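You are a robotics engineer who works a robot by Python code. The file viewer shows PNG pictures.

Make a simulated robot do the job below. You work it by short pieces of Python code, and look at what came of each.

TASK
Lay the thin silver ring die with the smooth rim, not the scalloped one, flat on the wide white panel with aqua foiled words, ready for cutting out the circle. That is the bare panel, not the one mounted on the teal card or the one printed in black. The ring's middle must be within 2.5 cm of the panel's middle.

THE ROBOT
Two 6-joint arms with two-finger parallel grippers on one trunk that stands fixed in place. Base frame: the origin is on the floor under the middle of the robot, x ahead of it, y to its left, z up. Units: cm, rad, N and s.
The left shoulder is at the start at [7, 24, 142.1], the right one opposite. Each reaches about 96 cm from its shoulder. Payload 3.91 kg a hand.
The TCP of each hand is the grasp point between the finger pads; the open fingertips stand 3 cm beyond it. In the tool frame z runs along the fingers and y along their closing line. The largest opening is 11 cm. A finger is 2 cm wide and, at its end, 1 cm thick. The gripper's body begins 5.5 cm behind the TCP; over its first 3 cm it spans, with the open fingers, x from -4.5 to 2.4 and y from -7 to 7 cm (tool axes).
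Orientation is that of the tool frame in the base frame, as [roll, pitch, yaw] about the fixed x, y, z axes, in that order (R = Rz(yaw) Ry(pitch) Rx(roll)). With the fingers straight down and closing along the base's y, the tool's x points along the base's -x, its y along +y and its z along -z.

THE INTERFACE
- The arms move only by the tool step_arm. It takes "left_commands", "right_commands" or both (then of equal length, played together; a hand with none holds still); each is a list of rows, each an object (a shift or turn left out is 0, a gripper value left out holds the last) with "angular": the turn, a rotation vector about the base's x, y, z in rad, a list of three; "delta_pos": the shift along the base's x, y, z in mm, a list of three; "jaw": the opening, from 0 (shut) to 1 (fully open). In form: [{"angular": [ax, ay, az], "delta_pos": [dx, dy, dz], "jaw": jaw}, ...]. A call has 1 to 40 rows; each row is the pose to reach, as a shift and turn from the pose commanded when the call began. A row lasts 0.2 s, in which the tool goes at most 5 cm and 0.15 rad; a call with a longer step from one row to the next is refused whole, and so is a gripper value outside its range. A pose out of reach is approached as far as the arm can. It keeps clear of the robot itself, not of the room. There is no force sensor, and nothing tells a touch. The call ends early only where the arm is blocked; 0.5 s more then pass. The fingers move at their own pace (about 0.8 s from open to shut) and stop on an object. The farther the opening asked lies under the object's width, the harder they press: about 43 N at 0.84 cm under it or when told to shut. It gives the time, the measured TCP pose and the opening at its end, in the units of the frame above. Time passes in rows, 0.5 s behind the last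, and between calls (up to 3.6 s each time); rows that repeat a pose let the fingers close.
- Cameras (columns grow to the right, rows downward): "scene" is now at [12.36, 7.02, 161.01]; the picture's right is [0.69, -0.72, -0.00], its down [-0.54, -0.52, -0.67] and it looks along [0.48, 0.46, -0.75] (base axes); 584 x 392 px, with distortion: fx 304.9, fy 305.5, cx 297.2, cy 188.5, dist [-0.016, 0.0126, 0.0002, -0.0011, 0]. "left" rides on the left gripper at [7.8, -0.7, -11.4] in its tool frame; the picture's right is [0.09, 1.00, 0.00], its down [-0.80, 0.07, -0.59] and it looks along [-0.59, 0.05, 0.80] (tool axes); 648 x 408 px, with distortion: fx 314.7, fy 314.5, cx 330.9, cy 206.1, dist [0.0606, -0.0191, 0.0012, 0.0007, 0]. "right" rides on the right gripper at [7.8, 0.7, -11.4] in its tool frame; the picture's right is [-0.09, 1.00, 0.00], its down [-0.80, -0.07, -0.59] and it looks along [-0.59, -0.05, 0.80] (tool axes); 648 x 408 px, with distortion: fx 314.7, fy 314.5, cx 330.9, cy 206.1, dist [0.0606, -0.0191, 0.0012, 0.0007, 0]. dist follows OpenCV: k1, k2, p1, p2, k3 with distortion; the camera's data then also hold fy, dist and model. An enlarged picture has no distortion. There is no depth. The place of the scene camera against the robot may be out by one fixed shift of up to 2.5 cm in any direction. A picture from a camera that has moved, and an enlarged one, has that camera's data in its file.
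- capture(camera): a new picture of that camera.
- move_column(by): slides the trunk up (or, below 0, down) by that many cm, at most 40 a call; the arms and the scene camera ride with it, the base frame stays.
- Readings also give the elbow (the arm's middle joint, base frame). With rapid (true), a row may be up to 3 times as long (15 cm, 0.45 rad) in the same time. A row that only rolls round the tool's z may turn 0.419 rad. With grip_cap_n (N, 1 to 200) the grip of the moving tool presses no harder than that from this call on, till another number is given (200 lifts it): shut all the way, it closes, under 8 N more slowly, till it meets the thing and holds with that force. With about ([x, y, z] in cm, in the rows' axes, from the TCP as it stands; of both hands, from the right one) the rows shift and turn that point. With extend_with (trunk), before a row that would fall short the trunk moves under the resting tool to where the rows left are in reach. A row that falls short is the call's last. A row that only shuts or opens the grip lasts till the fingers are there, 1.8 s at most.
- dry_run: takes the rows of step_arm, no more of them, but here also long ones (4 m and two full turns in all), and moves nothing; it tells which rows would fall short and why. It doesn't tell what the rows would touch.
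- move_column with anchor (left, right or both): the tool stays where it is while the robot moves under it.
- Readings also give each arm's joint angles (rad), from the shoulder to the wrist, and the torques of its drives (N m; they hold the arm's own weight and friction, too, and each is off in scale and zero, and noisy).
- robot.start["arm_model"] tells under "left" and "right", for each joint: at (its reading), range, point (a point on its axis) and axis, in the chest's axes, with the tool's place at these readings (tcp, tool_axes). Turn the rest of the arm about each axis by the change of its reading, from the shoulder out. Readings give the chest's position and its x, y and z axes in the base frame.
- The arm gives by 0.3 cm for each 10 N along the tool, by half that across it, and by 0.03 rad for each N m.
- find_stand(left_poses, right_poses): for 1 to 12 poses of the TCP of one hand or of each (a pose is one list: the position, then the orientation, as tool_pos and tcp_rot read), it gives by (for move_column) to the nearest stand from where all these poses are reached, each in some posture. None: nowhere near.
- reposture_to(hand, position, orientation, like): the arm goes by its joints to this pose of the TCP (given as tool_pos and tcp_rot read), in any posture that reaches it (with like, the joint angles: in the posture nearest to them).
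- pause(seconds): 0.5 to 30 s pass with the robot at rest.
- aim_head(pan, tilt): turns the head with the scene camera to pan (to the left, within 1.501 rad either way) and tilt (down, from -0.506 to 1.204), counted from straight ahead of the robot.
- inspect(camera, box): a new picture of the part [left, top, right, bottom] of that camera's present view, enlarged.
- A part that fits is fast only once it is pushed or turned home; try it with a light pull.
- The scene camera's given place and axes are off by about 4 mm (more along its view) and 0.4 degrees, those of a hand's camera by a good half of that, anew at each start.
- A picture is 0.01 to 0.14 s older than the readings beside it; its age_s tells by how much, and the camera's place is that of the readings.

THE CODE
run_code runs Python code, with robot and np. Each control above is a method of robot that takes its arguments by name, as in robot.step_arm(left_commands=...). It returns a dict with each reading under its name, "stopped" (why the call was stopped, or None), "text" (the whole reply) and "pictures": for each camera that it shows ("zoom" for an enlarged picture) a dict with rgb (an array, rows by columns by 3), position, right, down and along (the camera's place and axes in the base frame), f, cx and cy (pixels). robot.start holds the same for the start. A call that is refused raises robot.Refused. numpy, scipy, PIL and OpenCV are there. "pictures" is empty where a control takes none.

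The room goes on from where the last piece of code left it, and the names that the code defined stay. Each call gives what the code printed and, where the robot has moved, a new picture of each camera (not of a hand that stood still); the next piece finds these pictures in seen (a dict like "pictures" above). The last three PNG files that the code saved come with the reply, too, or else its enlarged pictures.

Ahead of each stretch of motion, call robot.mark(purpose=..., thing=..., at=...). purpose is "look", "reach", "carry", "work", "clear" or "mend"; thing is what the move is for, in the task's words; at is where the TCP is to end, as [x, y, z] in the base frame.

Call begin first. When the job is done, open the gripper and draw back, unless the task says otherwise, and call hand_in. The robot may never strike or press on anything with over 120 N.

Request:
begin()

```text
The code runs in /workdir/runs/start0.
time_s: 0.0
left_tool_pos: [28.31, 41.31, 102.84]
left_tcp_rot: [-3.14, -0.001, 3.141]
left_gripper_width: 11.01
left_joint angles: [-0.719, 1.496, 0.0, 2.349, 0.979, -1.126, 0.887]
left_joint torques: [7.32, 12.81, 0.24, 4.25, -0.03, -0.12, 0.05]
left_elbow: [6.27, 64.81, 138.33]
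right_tool_pos: [69.33, 1.28, 91.98]
right_tcp_rot: [3.14, -0.001, -3.14]
right_gripper_width: 11.0
right_joint angles: [0.759, -0.367, 0.0, 0.698, -0.264, -1.494, 0.279]
right_joint torques: [19.3, -9.94, 0.2, 5.37, -0.14, -0.15, -0.1]
right_elbow: [35.09, -9.32, 115.73]
trunk travel left (down, up): [-91.6, 2.4]
chest position: [0.31, 0.36, 142.17]
chest axes: [[1.0, 0.0004, -0.0025], [-0.0004, 1.0, -0.0021], [0.0025, 0.0021, 1.0]]
head pan, tilt: [0.764, 0.838]
at 0 s; pictures: scene, right, left
```

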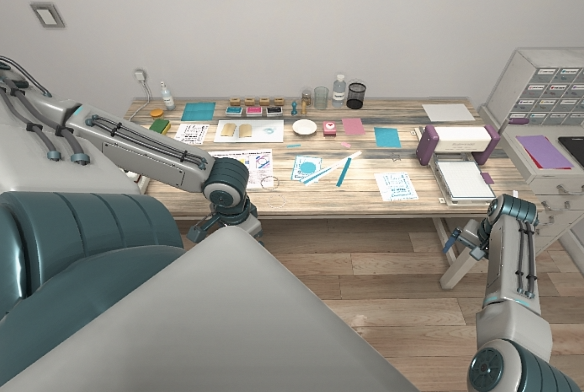

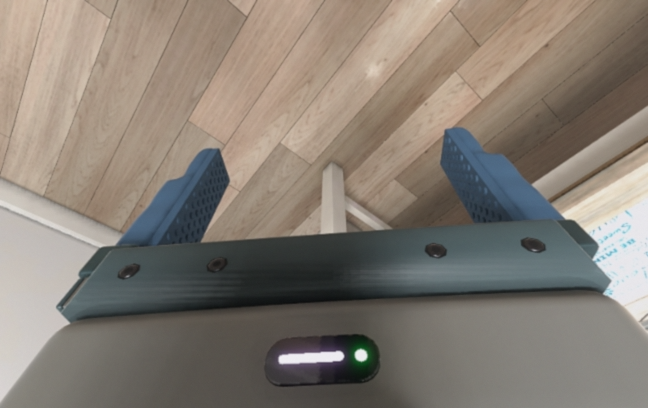

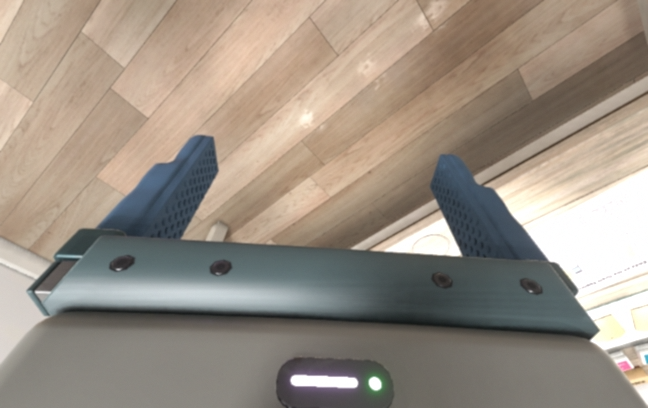

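```python
import json
print({k:(v if k not in('pictures',) else None) for k,v in robot.start.items()})
p=robot.start['pictures']['scene']
print({k:v for k,v in p.items() if k!='rgb'})
z1=robot.inspect(camera='scene',box=[200,130,320,210])
z2=robot.inspect(camera='scene',box=[280,130,440,215])
z3=robot.inspect(camera='scene',box=[130,70,310,170])
```

```text
{'stopped': None, 'text': 'time_s: 0.0\nleft_tool_pos: [28.31, 41.31, 102.84]\nleft_tcp_rot: [-3.14, -0.001, 3.141]\nleft_gripper_width: 11.01\nleft_joint angles: [-0.719, 1.496, 0.0, 2.349, 0.979, -1.126, 0.887]\nleft_joint torques: [7.32, 12.81, 0.24, 4.25, -0.03, -0.12, 0.05]\nleft_elbow: [6.27, 64.81, 138.33]\nright_tool_pos: [69.33, 1.28, 91.98]\nright_tcp_rot: [3.14, -0.001, -3.14]\nright_gripper_width: 11.0\nright_joint angles: [0.759, -0.367, 0.0, 0.698, -0.264, -1.494, 0.279]\nright_joint torques: [19.3, -9.94, 0.2, 5.37, -0.14, -0.15, -0.1]\nright_elbow: [35.09, -9.32, 115.73]\ntrunk travel left (down, up): [-91.6, 2.4]\nchest position: [0.31, 0.36, 142.17]\nchest axes: [[1.0, 0.0004, -0.0025], [-0.0004, 1.0, -0.0021], [0.0025, 0.0021, 1.0]]\nhead pan, tilt: [0.764, 0.838]', 'time_s': 0.0, 'left_tool_pos': [28.31, 41.31, 102.84], 'left_tcp_rot': [-3.14, -0.001, 3.141], 'left_gripper_width': 11.01, 'left_joint angles': [-0.719, 1.496, 0.0, 2.349, 0.979, -1.126, 0.887], 'left_joint torques': [7.32, 12.81, 0.24, 4.25, -0.03, -0.12, 0.05], 'left_elbow': [6.27, 64.81, 138.33], 'right_tool_pos': [69.33, 1.28, 91.98], 'right_tcp_rot': [3.14, -0.001, -3.14], 'right_gripper_width': 11.0, 'right_joint angles': [0.759, -0.367, 0.0, 0.698, -0.264, -1.494, 0.279], 'right_joint torques': [19.3, -9.94, 0.2, 5.37, -0.14, -0.15, -0.1], 'right_elbow': [35.09, -9.32, 115.73], 'trunk travel left (down, up)': [-91.6, 2.4], 'chest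 position': [0.31, 0.36, 142.17], 'chest axes': [[1.0, 0.0004, -0.0025], [-0.0004, 1.0, -0.0021], [0.0025, 0.0021, 1.0]], 'head pan, tilt': [0.764, 0.838], 'pictures': None, 'arm_model': {'left': {'at': [-0.7196, 1.49505, 0.0, 2.34852, 0.97843, -1.12661, 0.88715], 'range': [[-1.15192, 2.96706], [-0.40143, 2.56563], [0.0, 0.0], [0.03491, 2.51327], [-2.86234, 2.86234], [-2.00713, 2.00713], [-3.00197, 3.00197]], 'point': [[6.64, 16.28, 0.12], [6.64, 23.7, 0.14], [6.03, 35.97, -0.54], [6.11, 64.59, -3.43], [13.68, 57.96, -9.38], [27.69, 40.86, -19.9], [27.71, 40.88, -25.4]], 'axis': [[0.0, -1.0, -0.0021], [0.7538, 0.0014, -0.6571], [0.0, 0.0, 0.0], [-0.6552, -0.0741, -0.7518], [-0.572, 0.6987, 0.4297], [-0.7752, -0.6317, -0.0048], [-0.0038, -0.0029, 1.0]], 'slides': [False, False, False, False, False, False, False], 'tcp': [27.76, 40.91, -38.9], 'tool_axes': [[-1.0, -0.0001, -0.0038], [-0.0001, 1.0, 0.0029], [0.0038, 0.0029, -1.0]]}, 'right': {'at': [0.75974, -0.36722, 0.0, 0.69848, -0.2632, -1.49383, 0.27925], 'range': [[-1.15192, 2.96706], [-0.40143, 2.56563], [0.0, 0.0], [0.03491, 2.51327], [-2.86234, 2.86234], [-2.00713, 2.00713], [-3.00197, 3.00197]], 'point': [[6.64, -16.88, 0.05], [6.64, -24.3, 0.03], [14.57, -19.87, -8.26], [34.51, -9.52, -26.23], [45.28, -5.89, -28.99], [68.75, 0.85, -30.76], [68.77, 0.87, -36.26]], 'axis': [[0.0, -1.0, -0.0021], [-0.7233, 0.0015, -0.6906], [0.0, 0.0, 0.0], [0.248, -0.9328, -0.2617], [0.9587, 0.2751, -0.0723], [0.2757, -0.9612, -0.0022], [0.0039, 0.0034, -1.0]], 'slides': [False, False, False, False, False, False, False], 'tcp': [68.82, 0.91, -49.76], 'tool_axes': [[-1.0, -0.0001, -0.0039], [-0.0001, 1.0, 0.0034], [0.0039, 0.0034, -1.0]]}}}
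{'position': array([ 12.36,   7.02, 161.01]), 'right': array([ 6.929e-01, -7.210e-01, -2.000e-04]), 'down': array([-0.5373, -0.5162, -0.6669]), 'along': array([ 0.4807,  0.4623, -0.7451]), 'f': 304.9, 'cx': 297.2, 'cy': 188.5, 'fy': 305.5, 'dist': array([-0.016 ,  0.0126,  0.0002, -0.0011,  0.    ]), 'model': 'radial', 'age_s': 0.092}
at 0 s; pictures: 002_zoom.png, 003_zoom.png, 004_zoom.png
```

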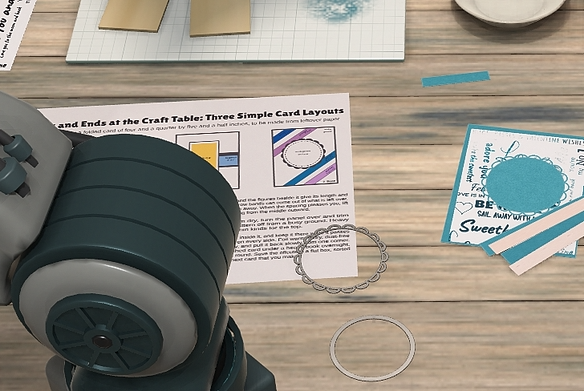

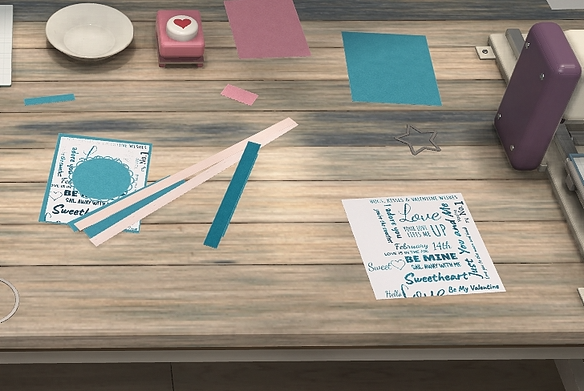

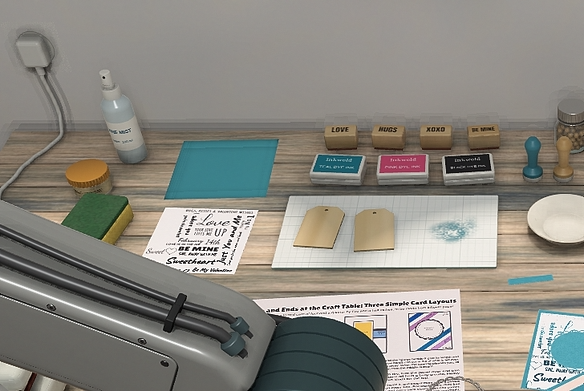

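```python
import cv2
from PIL import Image
def info(p): return {k:(np.round(v,4) if not isinstance(v,str) else v) for k,v in p.items() if k!='rgb'}
zr=robot.inspect(camera='scene',box=[252,170,302,220])['pictures']['zoom']
zp=robot.inspect(camera='scene',box=[365,160,430,215])['pictures']['zoom']
zl=robot.inspect(camera='left',box=[380,190,520,290])['pictures']['zoom']
for z in (zr,zp,zl): print(info(z), z['rgb'].shape)
for c in ('left','right'): print(info(robot.start['pictures'][c]))
```

```text
{'position': array([ 12.36,   7.02, 161.01]), 'right': array([ 6.929e-01, -7.210e-01, -2.000e-04]), 'down': array([-0.5373, -0.5162, -0.6669]), 'along': array([ 0.4807,  0.4623, -0.7451]), 'f': np.float64(2392.2), 'cx': np.float64(450.2), 'cy': np.float64(144.9), 'age_s': np.float64(0.092)} (391, 584, 3)
{'position': array([ 12.36,   7.02, 161.01]), 'right': array([ 6.929e-01, -7.210e-01, -2.000e-04]), 'down': array([-0.5373, -0.5162, -0.6669]), 'along': array([ 0.4807,  0.4623, -0.7451]), 'f': np.float64(2168.3), 'cx': np.float64(-423.5), 'cy': np.float64(202.9), 'age_s': np.float64(0.092)} (391, 584, 3)
{'position': array([ 20.59,  40.71, 114.03]), 'right': array([-0.0877,  0.9962, -0.0031]), 'down': array([0.8017, 0.0724, 0.5934]), 'along': array([ 0.5913,  0.0495, -0.8049]), 'f': np.float64(1299.9), 'cx': np.float64(-159.6), 'cy': np.float64(66.2), 'age_s': np.float64(0.092)} (411, 648, 3)
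{'position': array([ 20.59,  40.71, 114.03]), 'right': array([-0.0877,  0.9962, -0.0031]), 'down': array([0.8017, 0.0724, 0.5934]), 'along': array([ 0.5913,  0.0495, -0.8049]), 'f': np.float64(314.7), 'cx': np.float64(330.9), 'cy': np.float64(206.1), 'fy': np.float64(314.5), 'dist': array([ 0.0606, -0.0191,  0.0012,  0.0007,  0.    ]), 'model': 'radial', 'age_s': np.float64(0.092)}
{'position': array([ 61.31,   2.05, 103.51]), 'right': array([ 0.0859,  0.9963, -0.0013]), 'down': array([ 0.8014, -0.0683,  0.5942]), 'along': array([ 0.592 , -0.0521, -0.8042]), 'f': np.float64(314.7), 'cx': np.float64(330.9), 'cy': np.float64(206.1), 'fy': np.float64(314.5), 'dist': array([ 0.0606, -0.0191,  0.0012,  0.0007,  0.    ]), 'model': 'radial', 'age_s': np.float64(0.073)}
at 0 s; pictures: 005_zoom.png, 006_zoom.png, 007_zoom.png
```

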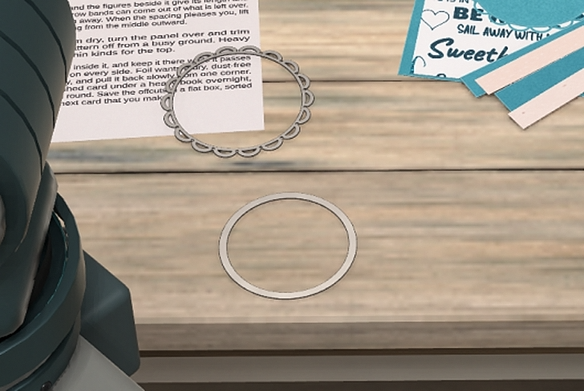

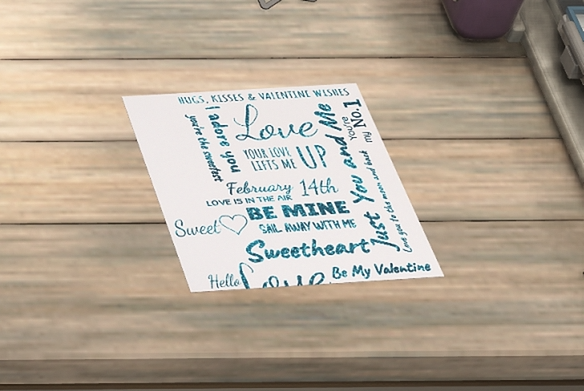

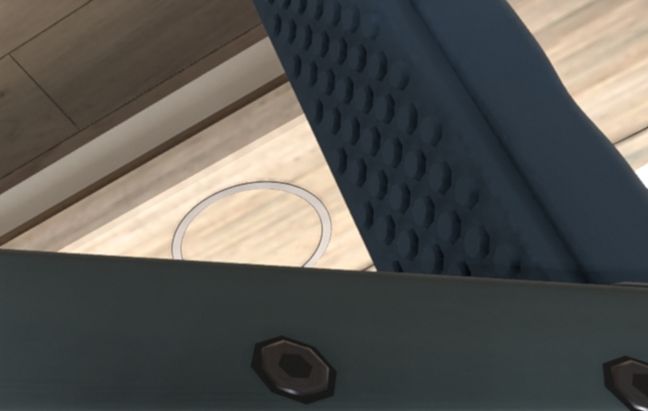

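```python
def ray(p,u,v):
    if 'dist' in p:
        K=np.array([[p['f'],0,p['cx']],[0,p.get('fy',p['f']),p['cy']],[0,0,1.]])
        x,y=cv2.undistortPoints(np.array([[[u,v]]],float),K,np.array(p['dist'],float))[0,0]
    else:
        x,y=(u-p['cx'])/p['f'],(v-p['cy'])/p['f']
    d=np.array(p['along'])+x*np.array(p['right'])+y*np.array(p['down'])
    return np.array(p['position'],float),d/np.linalg.norm(d)
def onz(p,u,v,z):
    o,d=ray(p,u,v); return o+d*(z-o[2])/d[2]
def tri(rs):
    A=np.zeros((3,3));b=np.zeros(3)
    for o,d in rs:
        M=np.eye(3)-np.outer(d,d);A+=M;b+=M@o
    X=np.linalg.solve(A,b)
    return X,[np.linalg.norm(np.cross(X-o,d)) for o,d in rs]
def proj(p,X):
    d=np.array(X,float)-p['position']
    c=np.array([d@p['right'],d@p['down'],d@p['along']])
    if 'dist' in p:
        K=np.array([[p['f'],0,p['cx']],[0,p.get('fy',p['f']),p['cy']],[0,0,1.]])
        return cv2.projectPoints(c.reshape(1,3),np.zeros(3),np.zeros(3),K,np.array(p['dist'],float))[0][0,0]
    return np.array([p['cx']+p['f']*c[0]/c[2],p['cy']+p['f']*c[1]/c[2]])
print(tri([ray(zr,288,245),ray(zl,252,237)]))
zq=robot.inspect(camera='right',box=[528,150,648,330])['pictures']['zoom']
print(info(zq), zq['rgb'].shape)
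```

```text
(array([59.28879403, 62.66638349, 72.31412083]), [np.float64(0.4636501860581094), np.float64(0.4636501860581104)])
{'position': array([ 61.31,   2.05, 103.51]), 'right': array([ 0.0859,  0.9963, -0.0013]), 'down': array([ 0.8014, -0.0683,  0.5942]), 'along': array([ 0.592 , -0.0521, -0.8042]), 'f': np.float64(736.3), 'cx': np.float64(-103.7), 'cy': np.float64(128.9), 'age_s': np.float64(0.073)} (411, 648, 3)
at 0 s; pictures: 008_zoom.png
```

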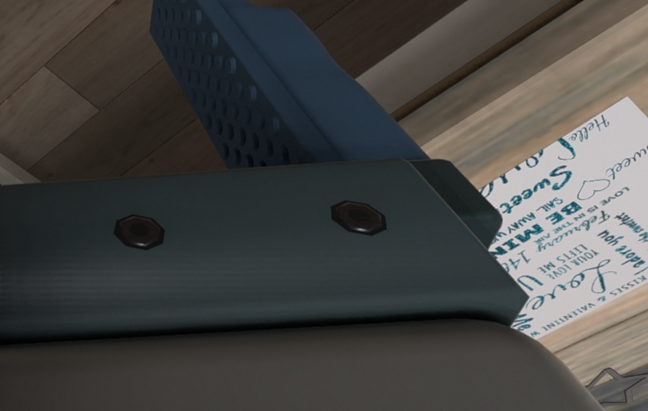

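```python
z2p=z2['pictures']['zoom']
print('corner',tri([ray(zp,191,292),ray(zq,627.5,97)]))
print('heart',tri([ray(zp,234,224),ray(zq,594,188)]))
print('star',tri([ray(z2p,418,139),ray(zq,613,387)]))
for Z in (72,73,74,75):
    print(Z,'ring sc',onz(zr,288,245,Z),'left',onz(zl,252,237,Z))
    print('  d',np.linalg.norm(onz(zr,219,245,Z)-onz(zr,357,245,Z)),np.linalg.norm(onz(zr,288,192,Z)-onz(zr,288,299,Z)))
    C=[onz(zp,u,v,Z) for u,v in ((122,96),(358,83),(444,276),(191,292))]
    print('  panel',np.round(C,1).tolist(),np.mean(C,0),[round(np.linalg.norm(C[i]-C[i-1]),2) for i in range(4)])
    print('  corner r',onz(zq,627.5,97,Z))
    print('  edge',onz(zr,200,322,Z),onz(zr,560,320,Z),onz(zp,20,358,Z),onz(zp,560,355,Z))
```

```text
corner (array([82.65640006, 32.57058784, 77.02575042]), [np.float64(0.693417687593747), np.float64(0.6934176875937833)])
heart (array([88.10099544, 33.59787847, 76.96347637]), [np.float64(0.6792751903756877), np.float64(0.6792751903756987)])
star (array([105.47482644,  42.44585366,  76.92022757]), [np.float64(0.9074448715541933), np.float64(0.9074448715541746)])
72 ring sc [59.71376843 63.3958276  72.        ] left [59.21087901 62.33090057 72.        ]
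  d 6.642663708975603 6.6695055813190205
  panel [[97.5, 45.3, 72.0], [107.9, 36.0, 72.0], [98.1, 25.2, 72.0], [87.8, 34.3, 72.0]] [97.84393201 35.20202837 72.        ] [np.float64(14.67), np.float64(13.89), np.float64(14.61), np.float64(13.78)]
  corner r [85.66875629 37.6928102  72.        ]
  edge [53.64122894 62.98309667 72.        ] [65.40958532 50.90399333 72.        ] [77.92269976 38.21932946 72.        ] [97.47280786 18.15317002 72.        ]
73 ring sc [59.18176339 62.76246249 73.        ] left [58.29199062 61.81648466 73.        ]
  d 6.568035423288862 6.594575735444192
  panel [[96.6, 44.9, 73.0], [106.8, 35.7, 73.0], [97.2, 25.0, 73.0], [87.0, 34.0, 73.0]] [96.8835463  34.88541194 73.        ] [np.float64(14.51), np.float64(13.74), np.float64(14.45), np.float64(13.63)]
  corner r [84.89570785 36.56165152 73.        ]
  edge [53.17744702 62.35436847 73.        ] [64.81358953 50.41097014 73.        ] [77.18612297 37.86881458 73.        ] [96.51659162 18.02809227 73.        ]
74 ring sc [58.64975835 62.12909739 74.        ] left [57.37310223 61.30206876 74.        ]
  d 6.493407137602145 6.519645889569362
  panel [[95.6, 44.4, 74.0], [105.7, 35.4, 74.0], [96.2, 24.8, 74.0], [86.1, 33.7, 74.0]] [95.92316059 34.56879551 74.        ] [np.float64(14.34), np.float64(13.58), np.float64(14.28), np.float64(13.47)]
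  corner r [84.12265941 35.43049283 74.        ]
  edge [52.71366509 61.72564028 74.        ] [64.21759374 49.91794696 74.        ] [76.44954619 37.5182997  74.        ] [95.56037537 17.90301453 74.        ]
75 ring sc [58.11775332 61.49573229 75.        ] left [56.45421384 60.78765285 75.        ]
  d 6.4187788519154125 6.444716043694517
  panel [[94.7, 44.0, 75.0], [104.7, 35.1, 75.0], [95.2, 24.5, 75.0], [85.3, 33.4, 75.0]] [94.96277488 34.25217908 75.        ] [np.float64(14.18), np.float64(13.43), np.float64(14.12), np.float64(13.32)]
  corner r [83.34961097 34.29933414 75.        ]
  edge [52.24988317 61.09691208 75.        ] [63.62159795 49.42492378 75.        ] [75.7129694  37.16778482 75.        ] [94.60415913 17.77793679 75.        ]
at 0 s; pictures: none, as the robot has not moved
```

```python
from scipy.optimize import least_squares
def ringfit(p,pts,Z):
    P=np.array([onz(p,u,v,Z)[:2] for u,v in pts])
    A=np.c_[2*P,np.ones(len(P))]; s=np.linalg.lstsq(A,(P**2).sum(1),rcond=None)[0]
    r=np.sqrt(s[2]+s[0]**2+s[1]**2)
    return s[:2],r,np.linalg.norm(P-s[:2],axis=1)-r
Image.fromarray(zl['rgb'][160:290,150:350]).resize((1200,780),Image.BICUBIC).save('a.png')
Image.fromarray(zr['rgb'][180:310,190:390]).resize((1200,780),Image.BICUBIC).save('b.png')
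```

```text
at 0 s; pictures: a.png, b.png
```

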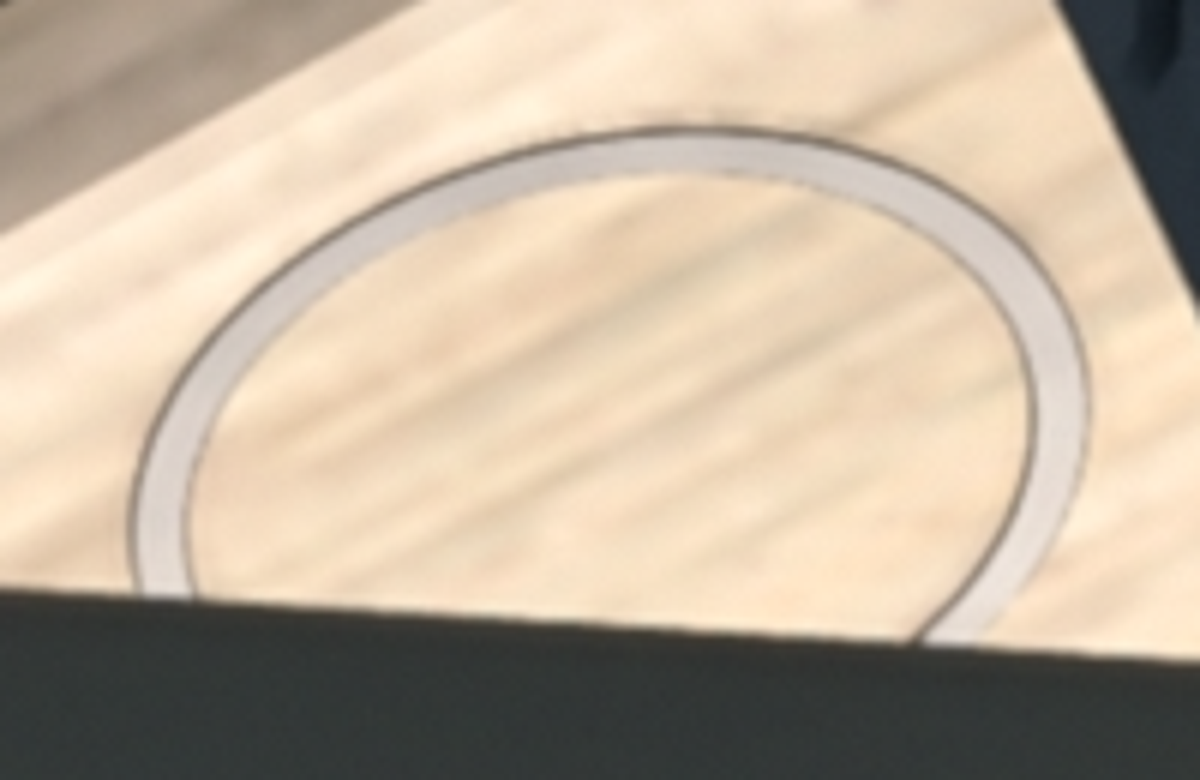

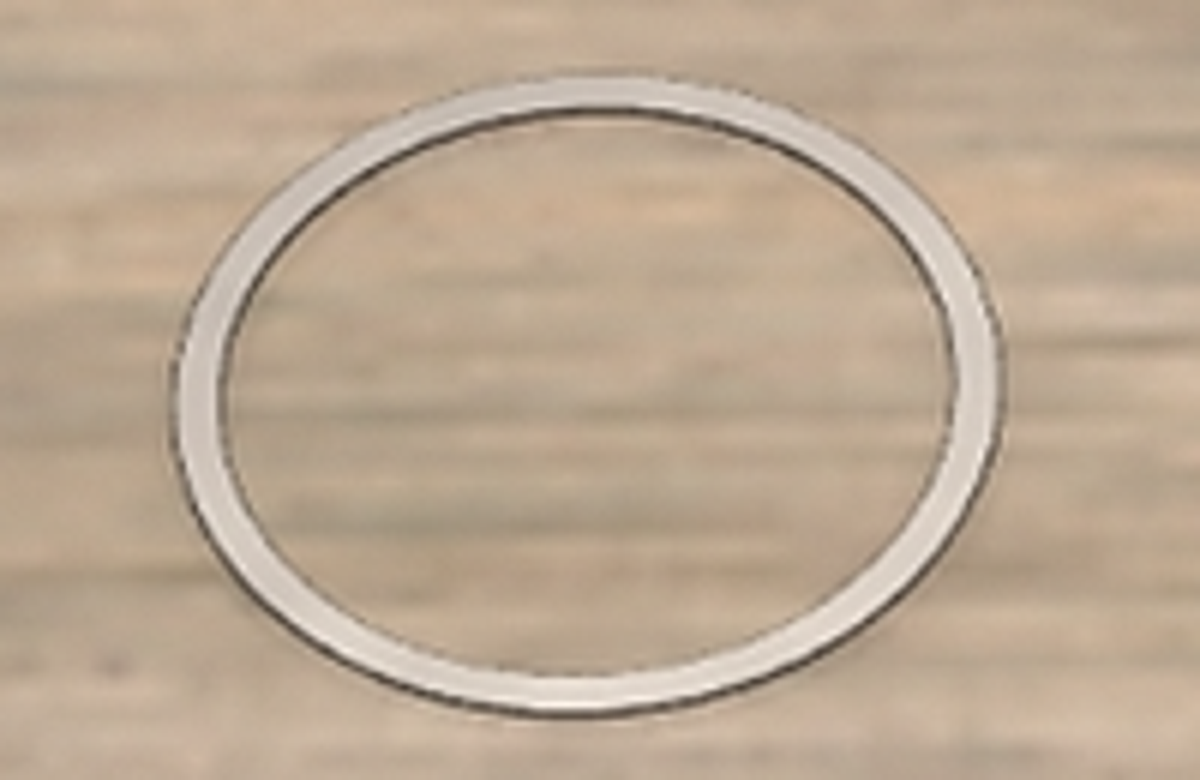

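```python
La=[(150+(u+.5)/6-.5,160+(v+.5)/6-.5) for u,v in [(132,520),(175,390),(300,258),(500,158),(700,128),(900,168),(1040,275),(1090,420),(1060,530),(1000,620)]]
Sb=[(190+(u+.5)/6-.5,180+(v+.5)/6-.5) for u,v in [(172,400),(240,235),(400,112),(600,72),(800,113),(950,230),(1004,380),(940,560),(780,677),(580,714),(380,675),(230,560)]]
def shifted(p,s):
    q=dict(p);q['position']=np.array(p['position'])+s;return q
def res(x):
    s=x[:3];Z=x[3]
    r=[]
    c1,r1,_=ringfit(shifted(zr,s),Sb,Z);c2,r2,_=ringfit(zl,La,Z)
    r+=list((c1-c2)/0.4)+[(r1-r2)/0.04]
    for (p,a,b) in ((zp,(191,292),(627.5,97)),(zp,(234,224),(594,188)),(z2p,(418,139),(613,387))):
        r+=list((onz(shifted(p,s),*a,Z)-onz(zq,*b,Z))[:2]/0.4)
    r+=list(s/2.0)
    return r
o=least_squares(res,[0,0,0,75.]);print(o.x,np.round(o.fun,2))
print(np.sqrt(np.diag(np.linalg.inv(o.jac.T@o.jac))))
S=o.x[:3];Z=o.x[3]
print(ringfit(shifted(zr,S),Sb,Z));print(ringfit(zl,La,Z))
C=[onz(shifted(zp,S),u,v,Z) for u,v in ((122,96),(358,83),(444,276),(191,292))]
print(np.round(C,1),np.mean(C,0))
print('scallop',onz(shifted(zr,S),238,101,Z))
print('  edge',[onz(shifted(p,S),u,v,Z).round(1) for p,u,v in ((zr,200,322),(zr,560,320),(zp,20,358),(zp,560,355))])
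```

```text
[-1.22313656  0.2173908  -0.97363031 76.33284573] [ 0.71  0.45  0.03 -0.54  0.24 -0.72 -0.08  0.67 -0.64 -0.61  0.11 -0.49]
[0.54066653 0.39179977 0.5871055  0.35362718]
(array([55.69595291, 60.28590098]), np.float64(3.1304609311588267), array([ 0.01968616, -0.00681864,  0.03490577,  0.0157273 , -0.02179941,
       -0.03870488, -0.00857952,  0.03039442,  0.03916219, -0.00790909,
       -0.02499009, -0.03237424]))
(array([55.4124321 , 60.10433819]), np.float64(3.1293284630678913), array([-0.0013426 , -0.0060802 , -0.01045327,  0.01349228,  0.02226943,
       -0.00607635, -0.02781956,  0.00360047, -0.0015811 ,  0.01369692]))
[[ 91.2  43.2  76.3]
 [101.   34.5  76.3]
 [ 91.8  24.3  76.3]
 [ 82.1  32.9  76.3]] [91.52453169 33.73930167 76.33284573]
scallop [60.14715726 68.42699948 76.33284573]
  edge [array([50. , 59.9, 76.3]), array([61. , 48.5, 76.3]), array([72.8, 36.6, 76.3]), array([91.2, 17.7, 76.3])]
at 0 s; pictures: none, as the robot has not moved
```

```python
from scipy.spatial.transform import Rotation as Rot
def Rtool(yaw,tilt):
    R0=np.array([[-1,0,0],[0,1,0],[0,0,-1.]])
    return Rot.from_euler('z',yaw).as_matrix()@Rot.from_euler('y',-tilt).as_matrix()@R0
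def pose(P,yaw,tilt):
    R=Rtool(yaw,tilt)
    return list(np.array(P)-R@np.array([0.8,0,3.0]))+list(Rot.from_matrix(R).as_euler('xyz'))
ring=np.array([55.5,60.2,76.3]);pan=np.array([91.5,33.7,76.3])
for t in (0,15,20,25,30,35,40,45):
    a=pose(ring,np.radians(37),np.radians(t));b=pose(pan,np.radians(7),np.radians(t));c=pose(pan+[0,0,4],np.radians(7),np.radians(t))
    r=robot.find_stand(left_poses=[[float(x) for x in q] for q in (a,b,c)])
    print(t,r['text'])
f1=robot.inspect(camera='left',box=[140,120,250,210])['pictures']['zoom']
f2=robot.inspect(camera='left',box=[410,135,520,225])['pictures']['zoom']
f3=robot.inspect(camera='scene',box=[430,215,500,275])['pictures']['zoom']
```

```text
0 by: None
15 by: None
20 by: None
25 by: None
30 by: None
35 by: None
40 by: -40.0
45 by: -40.0
at 0 s; pictures: scene, 017_zoom.png, 018_zoom.png, 019_zoom.png
```

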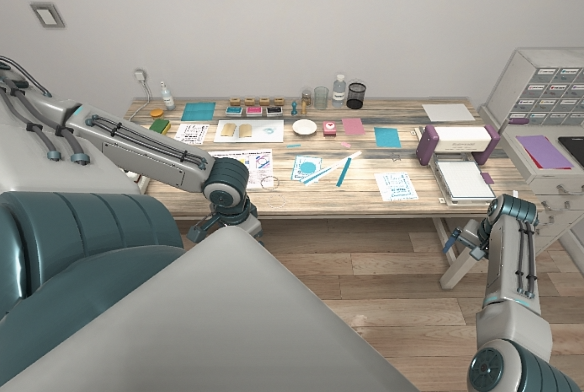

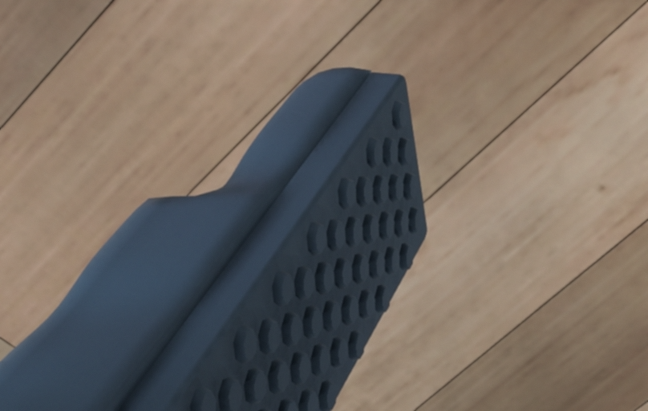

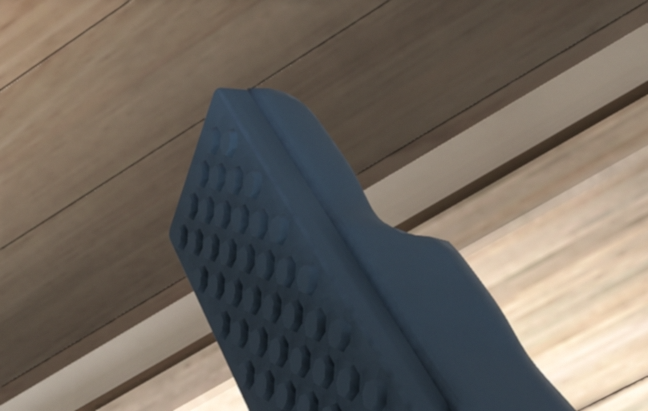

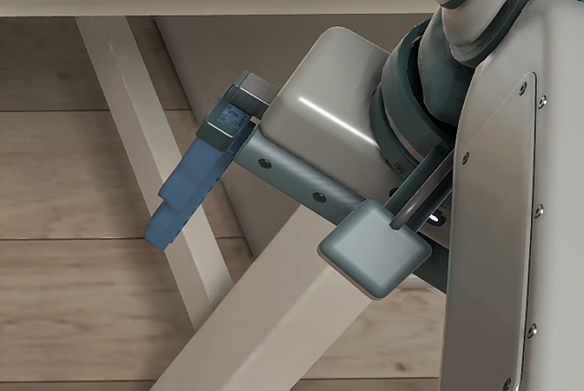

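```python
st=robot.start
Rl=Rot.from_euler('xyz',st['left_tcp_rot']).as_matrix();Tl=np.array(st['left_tool_pos'])
def tool_on_y(p,u,v,y,R,T):
    o,d=ray(p,u,v);o=R.T@(o-T);d=R.T@d
    return o+d*(y-o[1])/d[1]
for p,y,pts in ((f1,-5.5,[(404,76),(427,234),(333,408),(190,385)]),(f2,5.5,[(217,89),(169,237),(246,408),(420,400)])):
    print([tool_on_y(p,u,v,y,Rl,Tl).round(2) for u,v in pts])
print('cam in tool',Rl.T@(f1['position']-Tl))
M=st['arm_model']['left']
CA=np.array(st['chest axes']).T;CP=np.array(st['chest position'])
def fk(q,dz=0,M=M,full=False):
    T=np.eye(4);pts=[]
    for i in range(7):
        a=np.array(M['axis'][i]);pt=np.array(M['point'][i])
        pts.append((T@np.r_[pt,1])[:3])
        if np.linalg.norm(a)<.5: continue
        R=Rot.from_rotvec(a/np.linalg.norm(a)*(q[i]-M['at'][i])).as_matrix()
        A=np.eye(4);A[:3,:3]=R;A[:3,3]=pt-R@pt
        T=T@A
    P=(T@np.r_[M['tcp'],1])[:3];R=T[:3,:3]@np.array(M['tool_axes']).T
    o=CP+[0,0,dz]
    if full: return CA@P+o,CA@R,[CA@x+o for x in pts]
    return CA@P+o,CA@R
print(fk(M['at']))
idx=[0,1,3,4,5,6]
lo=np.array([M['range'][i][0] for i in idx]);hi=np.array([M['range'][i][1] for i in idx])
def ik(P,R,dz,q0):
    def f(x):
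        q=np.zeros(7);q[idx]=x
        p,r=fk(q,dz)
        return np.r_[p-P,20*Rot.from_matrix(r@R.T).as_rotvec()]
    o=least_squares(f,np.clip(np.array(q0)[idx],lo+1e-4,hi-1e-4),bounds=(lo,hi))
    q=np.zeros(7);q[idx]=o.x
    return q,np.linalg.norm(o.fun)
for t in (25,30,35,40,45):
  for dz in (-25,-30,-35,-40):
    out=[]
    for P,y in ((ring,37),(pan,7)):
        R=Rtool(np.radians(y),np.radians(t));T=P-R@np.array([0.8,0,3.0])
        q,e=ik(T,R,dz,[0.8,0.5,0,1.0,0.5,-1,0.3]);out.append((q.round(2).tolist(),round(e,2),fk(q,dz,full=True)[2][3].round(0)))
    print(t,dz,out)
```

```text
[array([ 1.16, -5.5 ,  2.49]), array([-0.71, -5.5 ,  2.51]), array([-0.77, -5.5 , -0.55]), array([ 1.09, -5.5 , -2.73])]
[array([0.85, 5.5 , 3.22]), array([-1.1 ,  5.5 ,  3.21]), array([-1.12,  5.5 ,  0.07]), array([ 1.02,  5.5 , -2.39])]
cam in tool [  7.73082919  -0.6223839  -11.1812977 ]
(array([ 27.956386,  41.199414, 103.114689]), array([[-1.00000946e+00, -4.92750000e-04,  1.29884000e-03],
       [-5.07980000e-04,  1.00000605e+00,  8.01520000e-04],
       [-1.29979000e-03,  8.00250000e-04, -1.00001559e+00]]))
25 -25 [([0.15, 0.86, 0.0, 1.63, 0.59, -1.42, 0.68], np.float64(0.0), array([13., 55., 91.])), ([1.25, 0.11, 0.0, 0.1, 0.03, -0.87, 0.01], np.float64(1.78), array([ 46.,  29., 106.]))]
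25 -30 [([0.19, 0.93, 0.0, 1.69, 0.66, -1.5, 0.71], np.float64(0.0), array([14., 57., 88.])), ([1.31, 0.11, 0.0, 0.1, 0.02, -0.96, 0.01], np.float64(0.82), array([ 47.,  29., 104.]))]
25 -35 [([0.25, 0.99, 0.0, 1.73, 0.72, -1.59, 0.73], np.float64(0.0), array([14., 58., 86.])), ([1.38, 0.11, 0.0, 0.1, 0.02, -1.05, 0.01], np.float64(0.14), array([ 47.,  29., 102.]))]
25 -40 [([0.32, 1.03, 0.0, 1.76, 0.78, -1.68, 0.74], np.float64(0.0), array([16., 59., 83.])), ([1.36, 0.11, 0.0, 0.3, 0.02, -1.22, 0.01], np.float64(0.0), array([47., 29., 96.]))]
30 -25 [([0.1, 0.87, 0.0, 1.68, 0.53, -1.34, 0.74], np.float64(0.0), array([12., 55., 91.])), ([1.24, 0.11, 0.0, 0.1, 0.03, -0.8, 0.02], np.float64(0.61), array([ 46.,  28., 106.]))]
30 -30 [([0.13, 0.94, 0.0, 1.74, 0.6, -1.42, 0.77], np.float64(0.0), array([12., 57., 89.])), ([1.2, 0.11, 0.0, 0.33, 0.03, -1.01, 0.02], np.float64(0.0), array([46., 29., 99.]))]
30 -35 [([0.18, 1.01, 0.0, 1.79, 0.68, -1.5, 0.79], np.float64(0.0), array([13., 59., 86.])), ([1.19, 0.11, 0.0, 0.49, 0.03, -1.16, 0.02], np.float64(0.0), array([45., 29., 94.]))]
30 -40 [([0.25, 1.07, 0.0, 1.82, 0.74, -1.58, 0.8], np.float64(0.0), array([14., 60., 84.])), ([1.22, 0.12, 0.0, 0.56, 0.03, -1.26, 0.02], np.float64(0.0), array([46., 29., 90.]))]
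35 -25 [([0.05, 0.87, 0.0, 1.72, 0.46, -1.27, 0.79], np.float64(0.0), array([10., 55., 91.])), ([1.11, 0.11, 0.0, 0.35, 0.03, -0.85, 0.03], np.float64(0.0), array([ 44.,  29., 101.]))]
35 -30 [([0.07, 0.96, 0.0, 1.78, 0.54, -1.34, 0.83], np.float64(0.0), array([11., 58., 89.])), ([1.08, 0.11, 0.0, 0.55, 0.04, -1.02, 0.03], np.float64(0.0), array([44., 29., 95.]))]
35 -35 [([0.12, 1.04, 0.0, 1.83, 0.62, -1.42, 0.86], np.float64(0.0), array([11., 59., 87.])), ([1.09, 0.12, 0.0, 0.66, 0.04, -1.14, 0.03], np.float64(0.0), array([44., 29., 90.]))]
35 -40 [([0.18, 1.11, 0.0, 1.87, 0.7, -1.49, 0.87], np.float64(0.0), array([12., 61., 85.])), ([1.13, 0.12, 0.0, 0.72, 0.03, -1.24, 0.03], np.float64(0.0), array([45., 29., 87.]))]
40 -25 [([-0.0, 0.87, 0.0, 1.75, 0.37, -1.2, 0.85], np.float64(0.0), array([ 9., 55., 91.])), ([1.0, 0.11, 0.0, 0.53, 0.03, -0.84, 0.04], np.float64(0.0), array([42., 29., 97.]))]
40 -30 [([0.02, 0.97, 0.0, 1.82, 0.45, -1.27, 0.89], np.float64(0.0), array([ 9., 58., 89.])), ([1.0, 0.11, 0.0, 0.68, 0.04, -0.98, 0.04], np.float64(0.0), array([42., 29., 92.]))]
40 -35 [([0.06, 1.06, 0.0, 1.88, 0.54, -1.34, 0.92], np.float64(0.0), array([10., 60., 87.])), ([1.02, 0.12, 0.0, 0.77, 0.04, -1.1, 0.04], np.float64(0.0), array([43., 29., 88.]))]
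40 -40 [([0.11, 1.14, 0.0, 1.91, 0.63, -1.4, 0.94], np.float64(0.0), array([11., 61., 86.])), ([1.06, 0.12, 0.0, 0.83, 0.04, -1.2, 0.04], np.float64(0.0), array([43., 29., 84.]))]
45 -25 [([-0.04, 0.86, 0.0, 1.77, 0.27, -1.13, 0.91], np.float64(0.0), array([ 8., 55., 91.])), ([0.93, 0.11, 0.0, 0.64, 0.03, -0.79, 0.05], np.float64(0.0), array([41., 29., 94.]))]
45 -30 [([-0.03, 0.97, 0.0, 1.85, 0.36, -1.21, 0.95], np.float64(0.0), array([ 8., 58., 89.])), ([0.93, 0.11, 0.0, 0.77, 0.03, -0.92, 0.05], np.float64(0.0), array([41., 29., 90.]))]
45 -35 [([-0.0, 1.07, 0.0, 1.91, 0.45, -1.27, 0.99], np.float64(0.0), array([ 9., 60., 88.])), ([0.96, 0.12, 0.0, 0.86, 0.04, -1.04, 0.05], np.float64(0.0), array([41., 29., 85.]))]
45 -40 [([0.04, 1.17, 0.0, 1.95, 0.55, -1.33, 1.02], np.float64(0.0), array([10., 62., 86.])), ([1.0, 0.12, 0.0, 0.92, 0.04, -1.14, 0.05], np.float64(0.0), array([42., 29., 82.]))]
at 0 s; pictures: none, as the robot has not moved
```

```python
def row(P0,R0,P,R,jaw=None):
    r={'delta_pos':[float(x) for x in (np.array(P)-P0)*10],'angular':[float(x) for x in Rot.from_matrix(R@R0.T).as_rotvec()]}
    if jaw is not None: r['jaw']=float(jaw)
    return r
for t in (25,30,35,40):
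    Ra=Rtool(np.radians(37),np.radians(t));Rb=Rtool(np.radians(7),np.radians(t))
    Pa=ring-Ra@np.array([1,0,3.]);Pb=pan-Rb@np.array([1,0,3.])
    r=robot.dry_run(left_commands=[row(Tl,Rl,Pa,Ra),row(Tl,Rl,Pb,Rb)])
    print(t,r['text'])
    for nm,P,R in (('ring',Pa,Ra),('pan',Pb,Rb),('pan+3',Pb+[0,0,3],Rb)):
        print('   ',nm,robot.find_stand(left_poses=[[float(x) for x in list(P)+list(Rot.from_matrix(R).as_euler('xyz'))]])['text'])
```

```text
25 left hand would fall short: row 2 (row 2: the arm is stretched; short by 21.1 cm and 0.244 rad; the last pose is in reach with the trunk moved by -35.0 cm; with extend_with the robot looks for a place from which the rows are in reach)
    ring by: -20.0
    pan by: None
    pan+3 by: None
30 left hand would fall short: row 2 (row 2: the arm is stretched; short by 19.2 cm and 0.227 rad; the last pose is in reach with the trunk moved by -30.0 cm; with extend_with the robot looks for a place from which the rows are in reach)
    ring by: -10.0
    pan by: None
    pan+3 by: None
35 left hand would fall short: row 2 (row 2: joint 3 at its end (1 is at the shoulder); short by 17.3 cm and 0.209 rad; the last pose is in reach with the trunk moved by -25.0 cm; with extend_with the robot looks for a place from which the rows are in reach)
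    ring by: -10.0
    pan by: None
    pan+3 by: None
40 left hand would fall short: row 2 (row 2: joint 3 at its end (1 is at the shoulder); short by 16.3 cm and 0.192 rad; the last pose is in reach with the trunk moved by -20.0 cm; with extend_with the robot looks for a place from which the rows are in reach)
    ring by: -10.0
    pan by: -40.0
    pan+3 by: -40.0
at 0 s; pictures: scene
```

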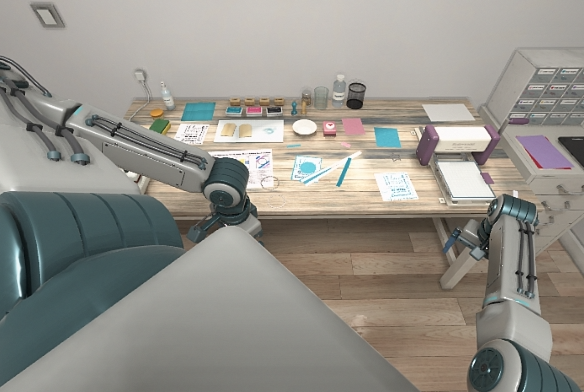

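```python
from scipy.spatial.transform import Slerp
cmdP=Tl.copy();cmdR=Rl.copy()
def meas(r): return np.array(r['left_tool_pos']),Rot.from_euler('xyz',r['left_tcp_rot']).as_matrix()
def smooth(n): 
    s=np.arange(1,n+1)/n; return s*s*(3-2*s)
def line_rows(P,R,n,j0=None,j1=None):
    sl=Slerp([0,1],Rot.from_matrix([cmdR,R]))
    return [row(cmdP,cmdR,cmdP+(P-cmdP)*s,sl(s).as_matrix(),None if j1 is None else j0+(j1-j0)*s) for s in smooth(n)]
YA=np.radians(35);TI=np.radians(30)
Ra=Rtool(YA,TI)
CORN=np.array([1.0,0,3.0])
Pg=ring-Ra@CORN
Ph=Pg-9*Ra[:,2]
rows=line_rows(Ph,Ra,12,1.0,0.78)
d=robot.dry_run(left_commands=rows);print(d['text'])
if 'fall short' not in d['text'] or 'no row' in d['text'].lower():
    robot.mark(purpose='reach',thing='thin silver ring die with the smooth rim',at=[float(x) for x in Ph])
    r1=robot.step_arm(left_commands=rows);print(r1['text']);cmdP=Ph.copy();cmdR=Ra.copy()
    print(Ph,Rot.from_matrix(Ra).as_euler('xyz'))
```

```text
every row is in reach
time_s: 4.2
left_tool_pos: [51.01, 57.12, 87.47]
left_tcp_rot: [3.138, 0.522, -2.531]
left_gripper_width: 8.6
left_joint angles: [-0.047, 0.649, 0.0, 1.501, 0.328, -1.038, 0.674]
left_joint torques: [12.93, 14.05, 0.29, 7.31, -0.17, 0.43, 0.07]
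left_elbow: [7.56, 48.75, 109.41]
right_tool_pos: [69.31, 1.24, 92.03]
right_tcp_rot: [-3.141, -0.001, -3.14]
right_gripper_width: 11.0
right_joint angles: [0.759, -0.368, 0.0, 0.702, -0.265, -1.497, 0.279]
right_joint torques: [19.06, -9.93, 0.65, 5.92, -0.21, -0.14, -0.11]
right_elbow: [34.65, -9.13, 115.8]
left joints allow a turn about the tool's z of: [3.665, -2.269]
trunk travel left (down, up): [-91.6, 2.4]
chest position: [0.34, 0.32, 142.17]
chest axes: [[1.0, 0.0, -0.0027], [0.0, 1.0, -0.0018], [0.0027, 0.0018, 1.0]]
head pan, tilt: [0.764, 0.838]
[51.29449421 57.25527315 87.19230485] [-3.14159265  0.52359878 -2.53072742]
at 4 s; pictures: scene, left
```

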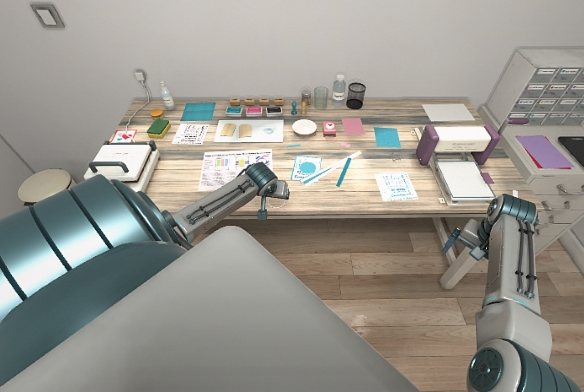

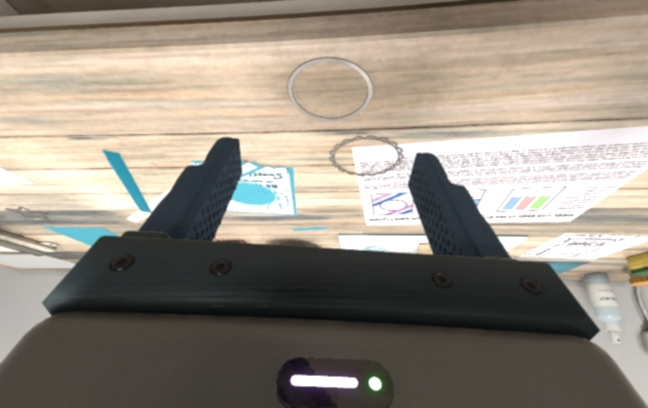

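```python
P1,R1=meas(r1)
h1=seen['left']
print(info(h1))
print('cam in tool',R1.T@(h1['position']-P1),[ (R1.T@h1[k]).round(4) for k in ('right','down','along')])
print('start      ',Rl.T@(zl['position']-Tl),[ (Rl.T@zl[k]).round(4) for k in ('right','down','along')])
print('fk',fk(r1['left_joint angles'])[0])
g1=robot.inspect(camera='left',box=[270,45,390,130])['pictures']['zoom']
g1b=robot.inspect(camera='left',box=[300,110,480,235])['pictures']['zoom']
print(info(g1))
```

```text
{'position': array([41.36, 49.4 , 93.24]), 'right': array([-0.6339,  0.7723, -0.0413]), 'down': array([0.2867, 0.2842, 0.9149]), 'along': array([ 0.7183,  0.5681, -0.4016]), 'f': np.float64(314.7), 'cx': np.float64(330.9), 'cy': np.float64(206.1), 'fy': np.float64(314.5), 'dist': array([ 0.0606, -0.0191,  0.0012,  0.0007,  0.    ]), 'model': 'radial', 'age_s': np.float64(0.092)}
cam in tool [  7.81319274  -0.75213691 -11.15356935] [array([0.087 , 0.9962, 0.0012]), array([-0.801 ,  0.0706, -0.5944]), array([-0.5922,  0.0507,  0.8042])]
start       [  7.73082919  -0.6223839  -11.1812977 ] [array([0.0883, 0.9962, 0.0016]), array([-0.8011,  0.0719, -0.5943]), array([-0.5921,  0.0511,  0.8042])]
fk [50.75033364 57.12633714 87.83942182]
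{'position': array([41.36, 49.4 , 93.24]), 'right': array([-0.6339,  0.7723, -0.0413]), 'down': array([0.2867, 0.2842, 0.9149]), 'along': array([ 0.7183,  0.5681, -0.4016]), 'f': np.float64(1549.0), 'cx': np.float64(328.4), 'cy': np.float64(783.5), 'age_s': np.float64(0.092)}
at 4 s; pictures: 041_zoom.png, 042_zoom.png
```

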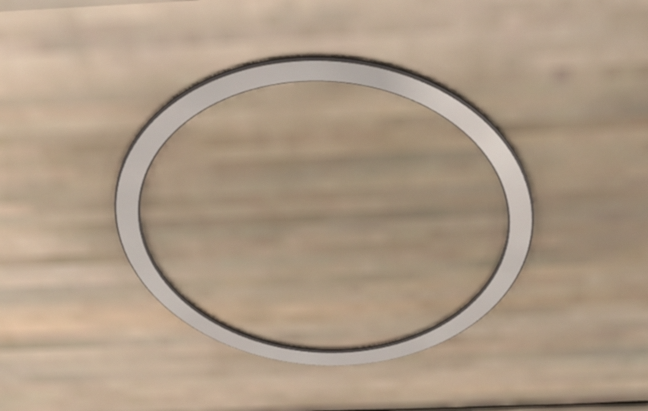

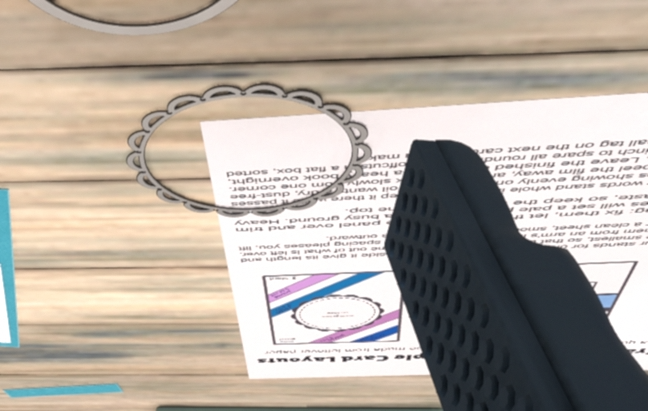

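```python
from scipy.ndimage import map_coordinates,gaussian_filter
def projn(p,X):
    d=np.atleast_2d(X)-p['position']
    c=np.c_[d@p['right'],d@p['down'],d@p['along']]
    return np.c_[p['cx']+p['f']*c[:,0]/c[:,2],p['cy']+p['f']*c[:,1]/c[:,2]]
def ortho(p,c,Z,half=4.0,n=800):
    g=np.linspace(-half,half,n);X,Y=np.meshgrid(c[0]+g,c[1]-g)
    uv=projn(p,np.c_[X.ravel(),Y.ravel(),np.full(X.size,Z)]).astype(np.float32)
    return cv2.remap(p['rgb'],uv[:,0].reshape(n,n),uv[:,1].reshape(n,n),cv2.INTER_CUBIC)
def band(p,c,Z,angs,rr=np.arange(2.3,3.7,0.005)):
    im=p['rgb'].astype(float);out=[]
    for a in angs:
        X=np.c_[c[0]+rr*np.cos(a),c[1]+rr*np.sin(a),np.full(len(rr),Z)]
        uv=projn(p,X)
        B=map_coordinates(im[...,2],[uv[:,1],uv[:,0]],order=1)
        out.append(B)
    return np.array(out)
G1=[(115.5,205),(131,148),(180,100),(250,69),(320,60),(400,69),(470,104),(518,160),(533,220),(515,280),(470,326),(400,357),(330,365),(250,354),(180,318),(133,265)]
for Zt in (75.8,76.0,76.2,76.4,76.6,76.8):
    a=ringfit(g1,G1,Zt);b=ringfit(zl,La,Zt)
    print(Zt,a[0].round(2),round(a[1],3),np.std(a[2]).round(3),'|',b[0].round(2),round(b[1],3))
c1=ringfit(g1,G1,76.4)[0]
Image.fromarray(np.hstack([ortho(g1,c1,76.4),ortho(zl,c1,76.4)])).save('a.png')
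```

```text
75.8 [56.16 60.54] 3.203 0.023 | [55.9  60.38] 3.174
76.0 [55.99 60.41] 3.167 0.023 | [55.72 60.28] 3.157
76.2 [55.82 60.28] 3.13 0.023 | [55.54 60.17] 3.14
76.4 [55.65 60.15] 3.093 0.022 | [55.35 60.07] 3.124
76.6 [55.48 60.02] 3.056 0.022 | [55.17 59.97] 3.107
76.8 [55.31 59.9 ] 3.02 0.022 | [54.98 59.86] 3.091
at 4 s; pictures: a.png
```

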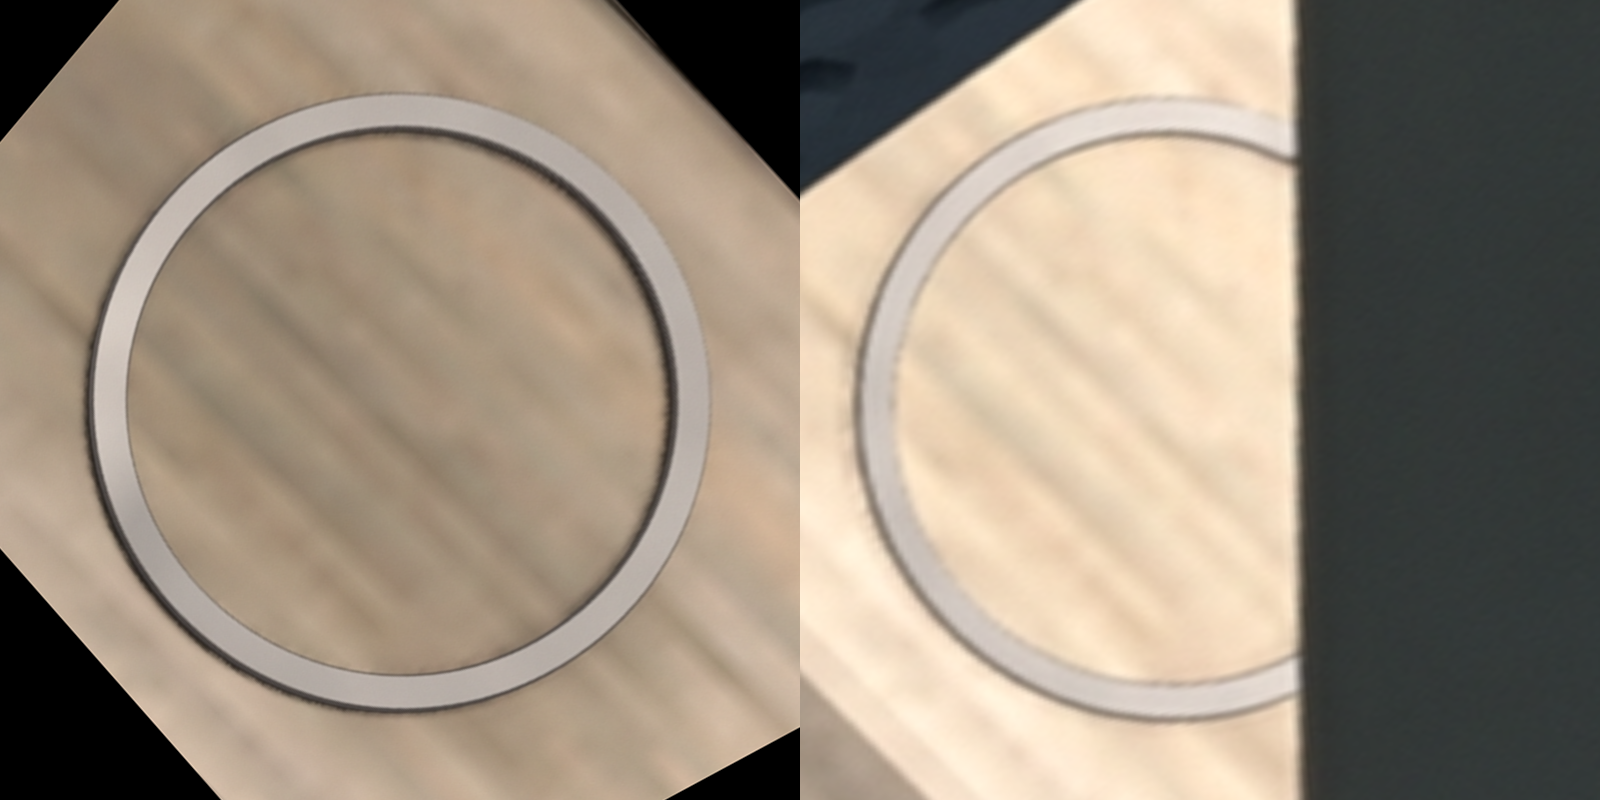

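```python
robot.mark(purpose='reach',thing='thin silver ring die with the smooth rim',at=[float(x) for x in P1])
r2=robot.move_column(by=-35,anchor='left');print(r2['text'])
```

```text
time_s: 9.9
left_tool_pos: [51.14, 57.2, 87.23]
left_tcp_rot: [3.138, 0.524, -2.531]
left_gripper_width: 8.6
left_joint angles: [0.082, 1.351, 0.0, 1.99, 0.953, -1.459, 1.014]
left_joint torques: [14.29, 18.2, -0.15, 1.94, -0.46, 0.28, -0.06]
left_elbow: [9.53, 63.96, 98.48]
right_tool_pos: [69.33, 1.26, 56.96]
right_tcp_rot: [-3.141, -0.001, -3.14]
right_gripper_width: 11.0
right_joint angles: [0.763, -0.367, 0.0, 0.689, -0.264, -1.489, 0.281]
right_joint torques: [19.38, -9.57, 0.68, 5.52, -0.11, -0.01, -0.05]
right_elbow: [34.88, -9.51, 80.78]
trunk travel left (down, up): [-56.6, 37.4]
chest position: [0.36, 0.19, 107.24]
chest axes: [[1.0, 0.0, -0.0029], [0.0, 1.0, -0.0023], [0.0029, 0.0023, 1.0]]
head pan, tilt: [0.764, 0.838]
at 10 s; pictures: scene, right
```

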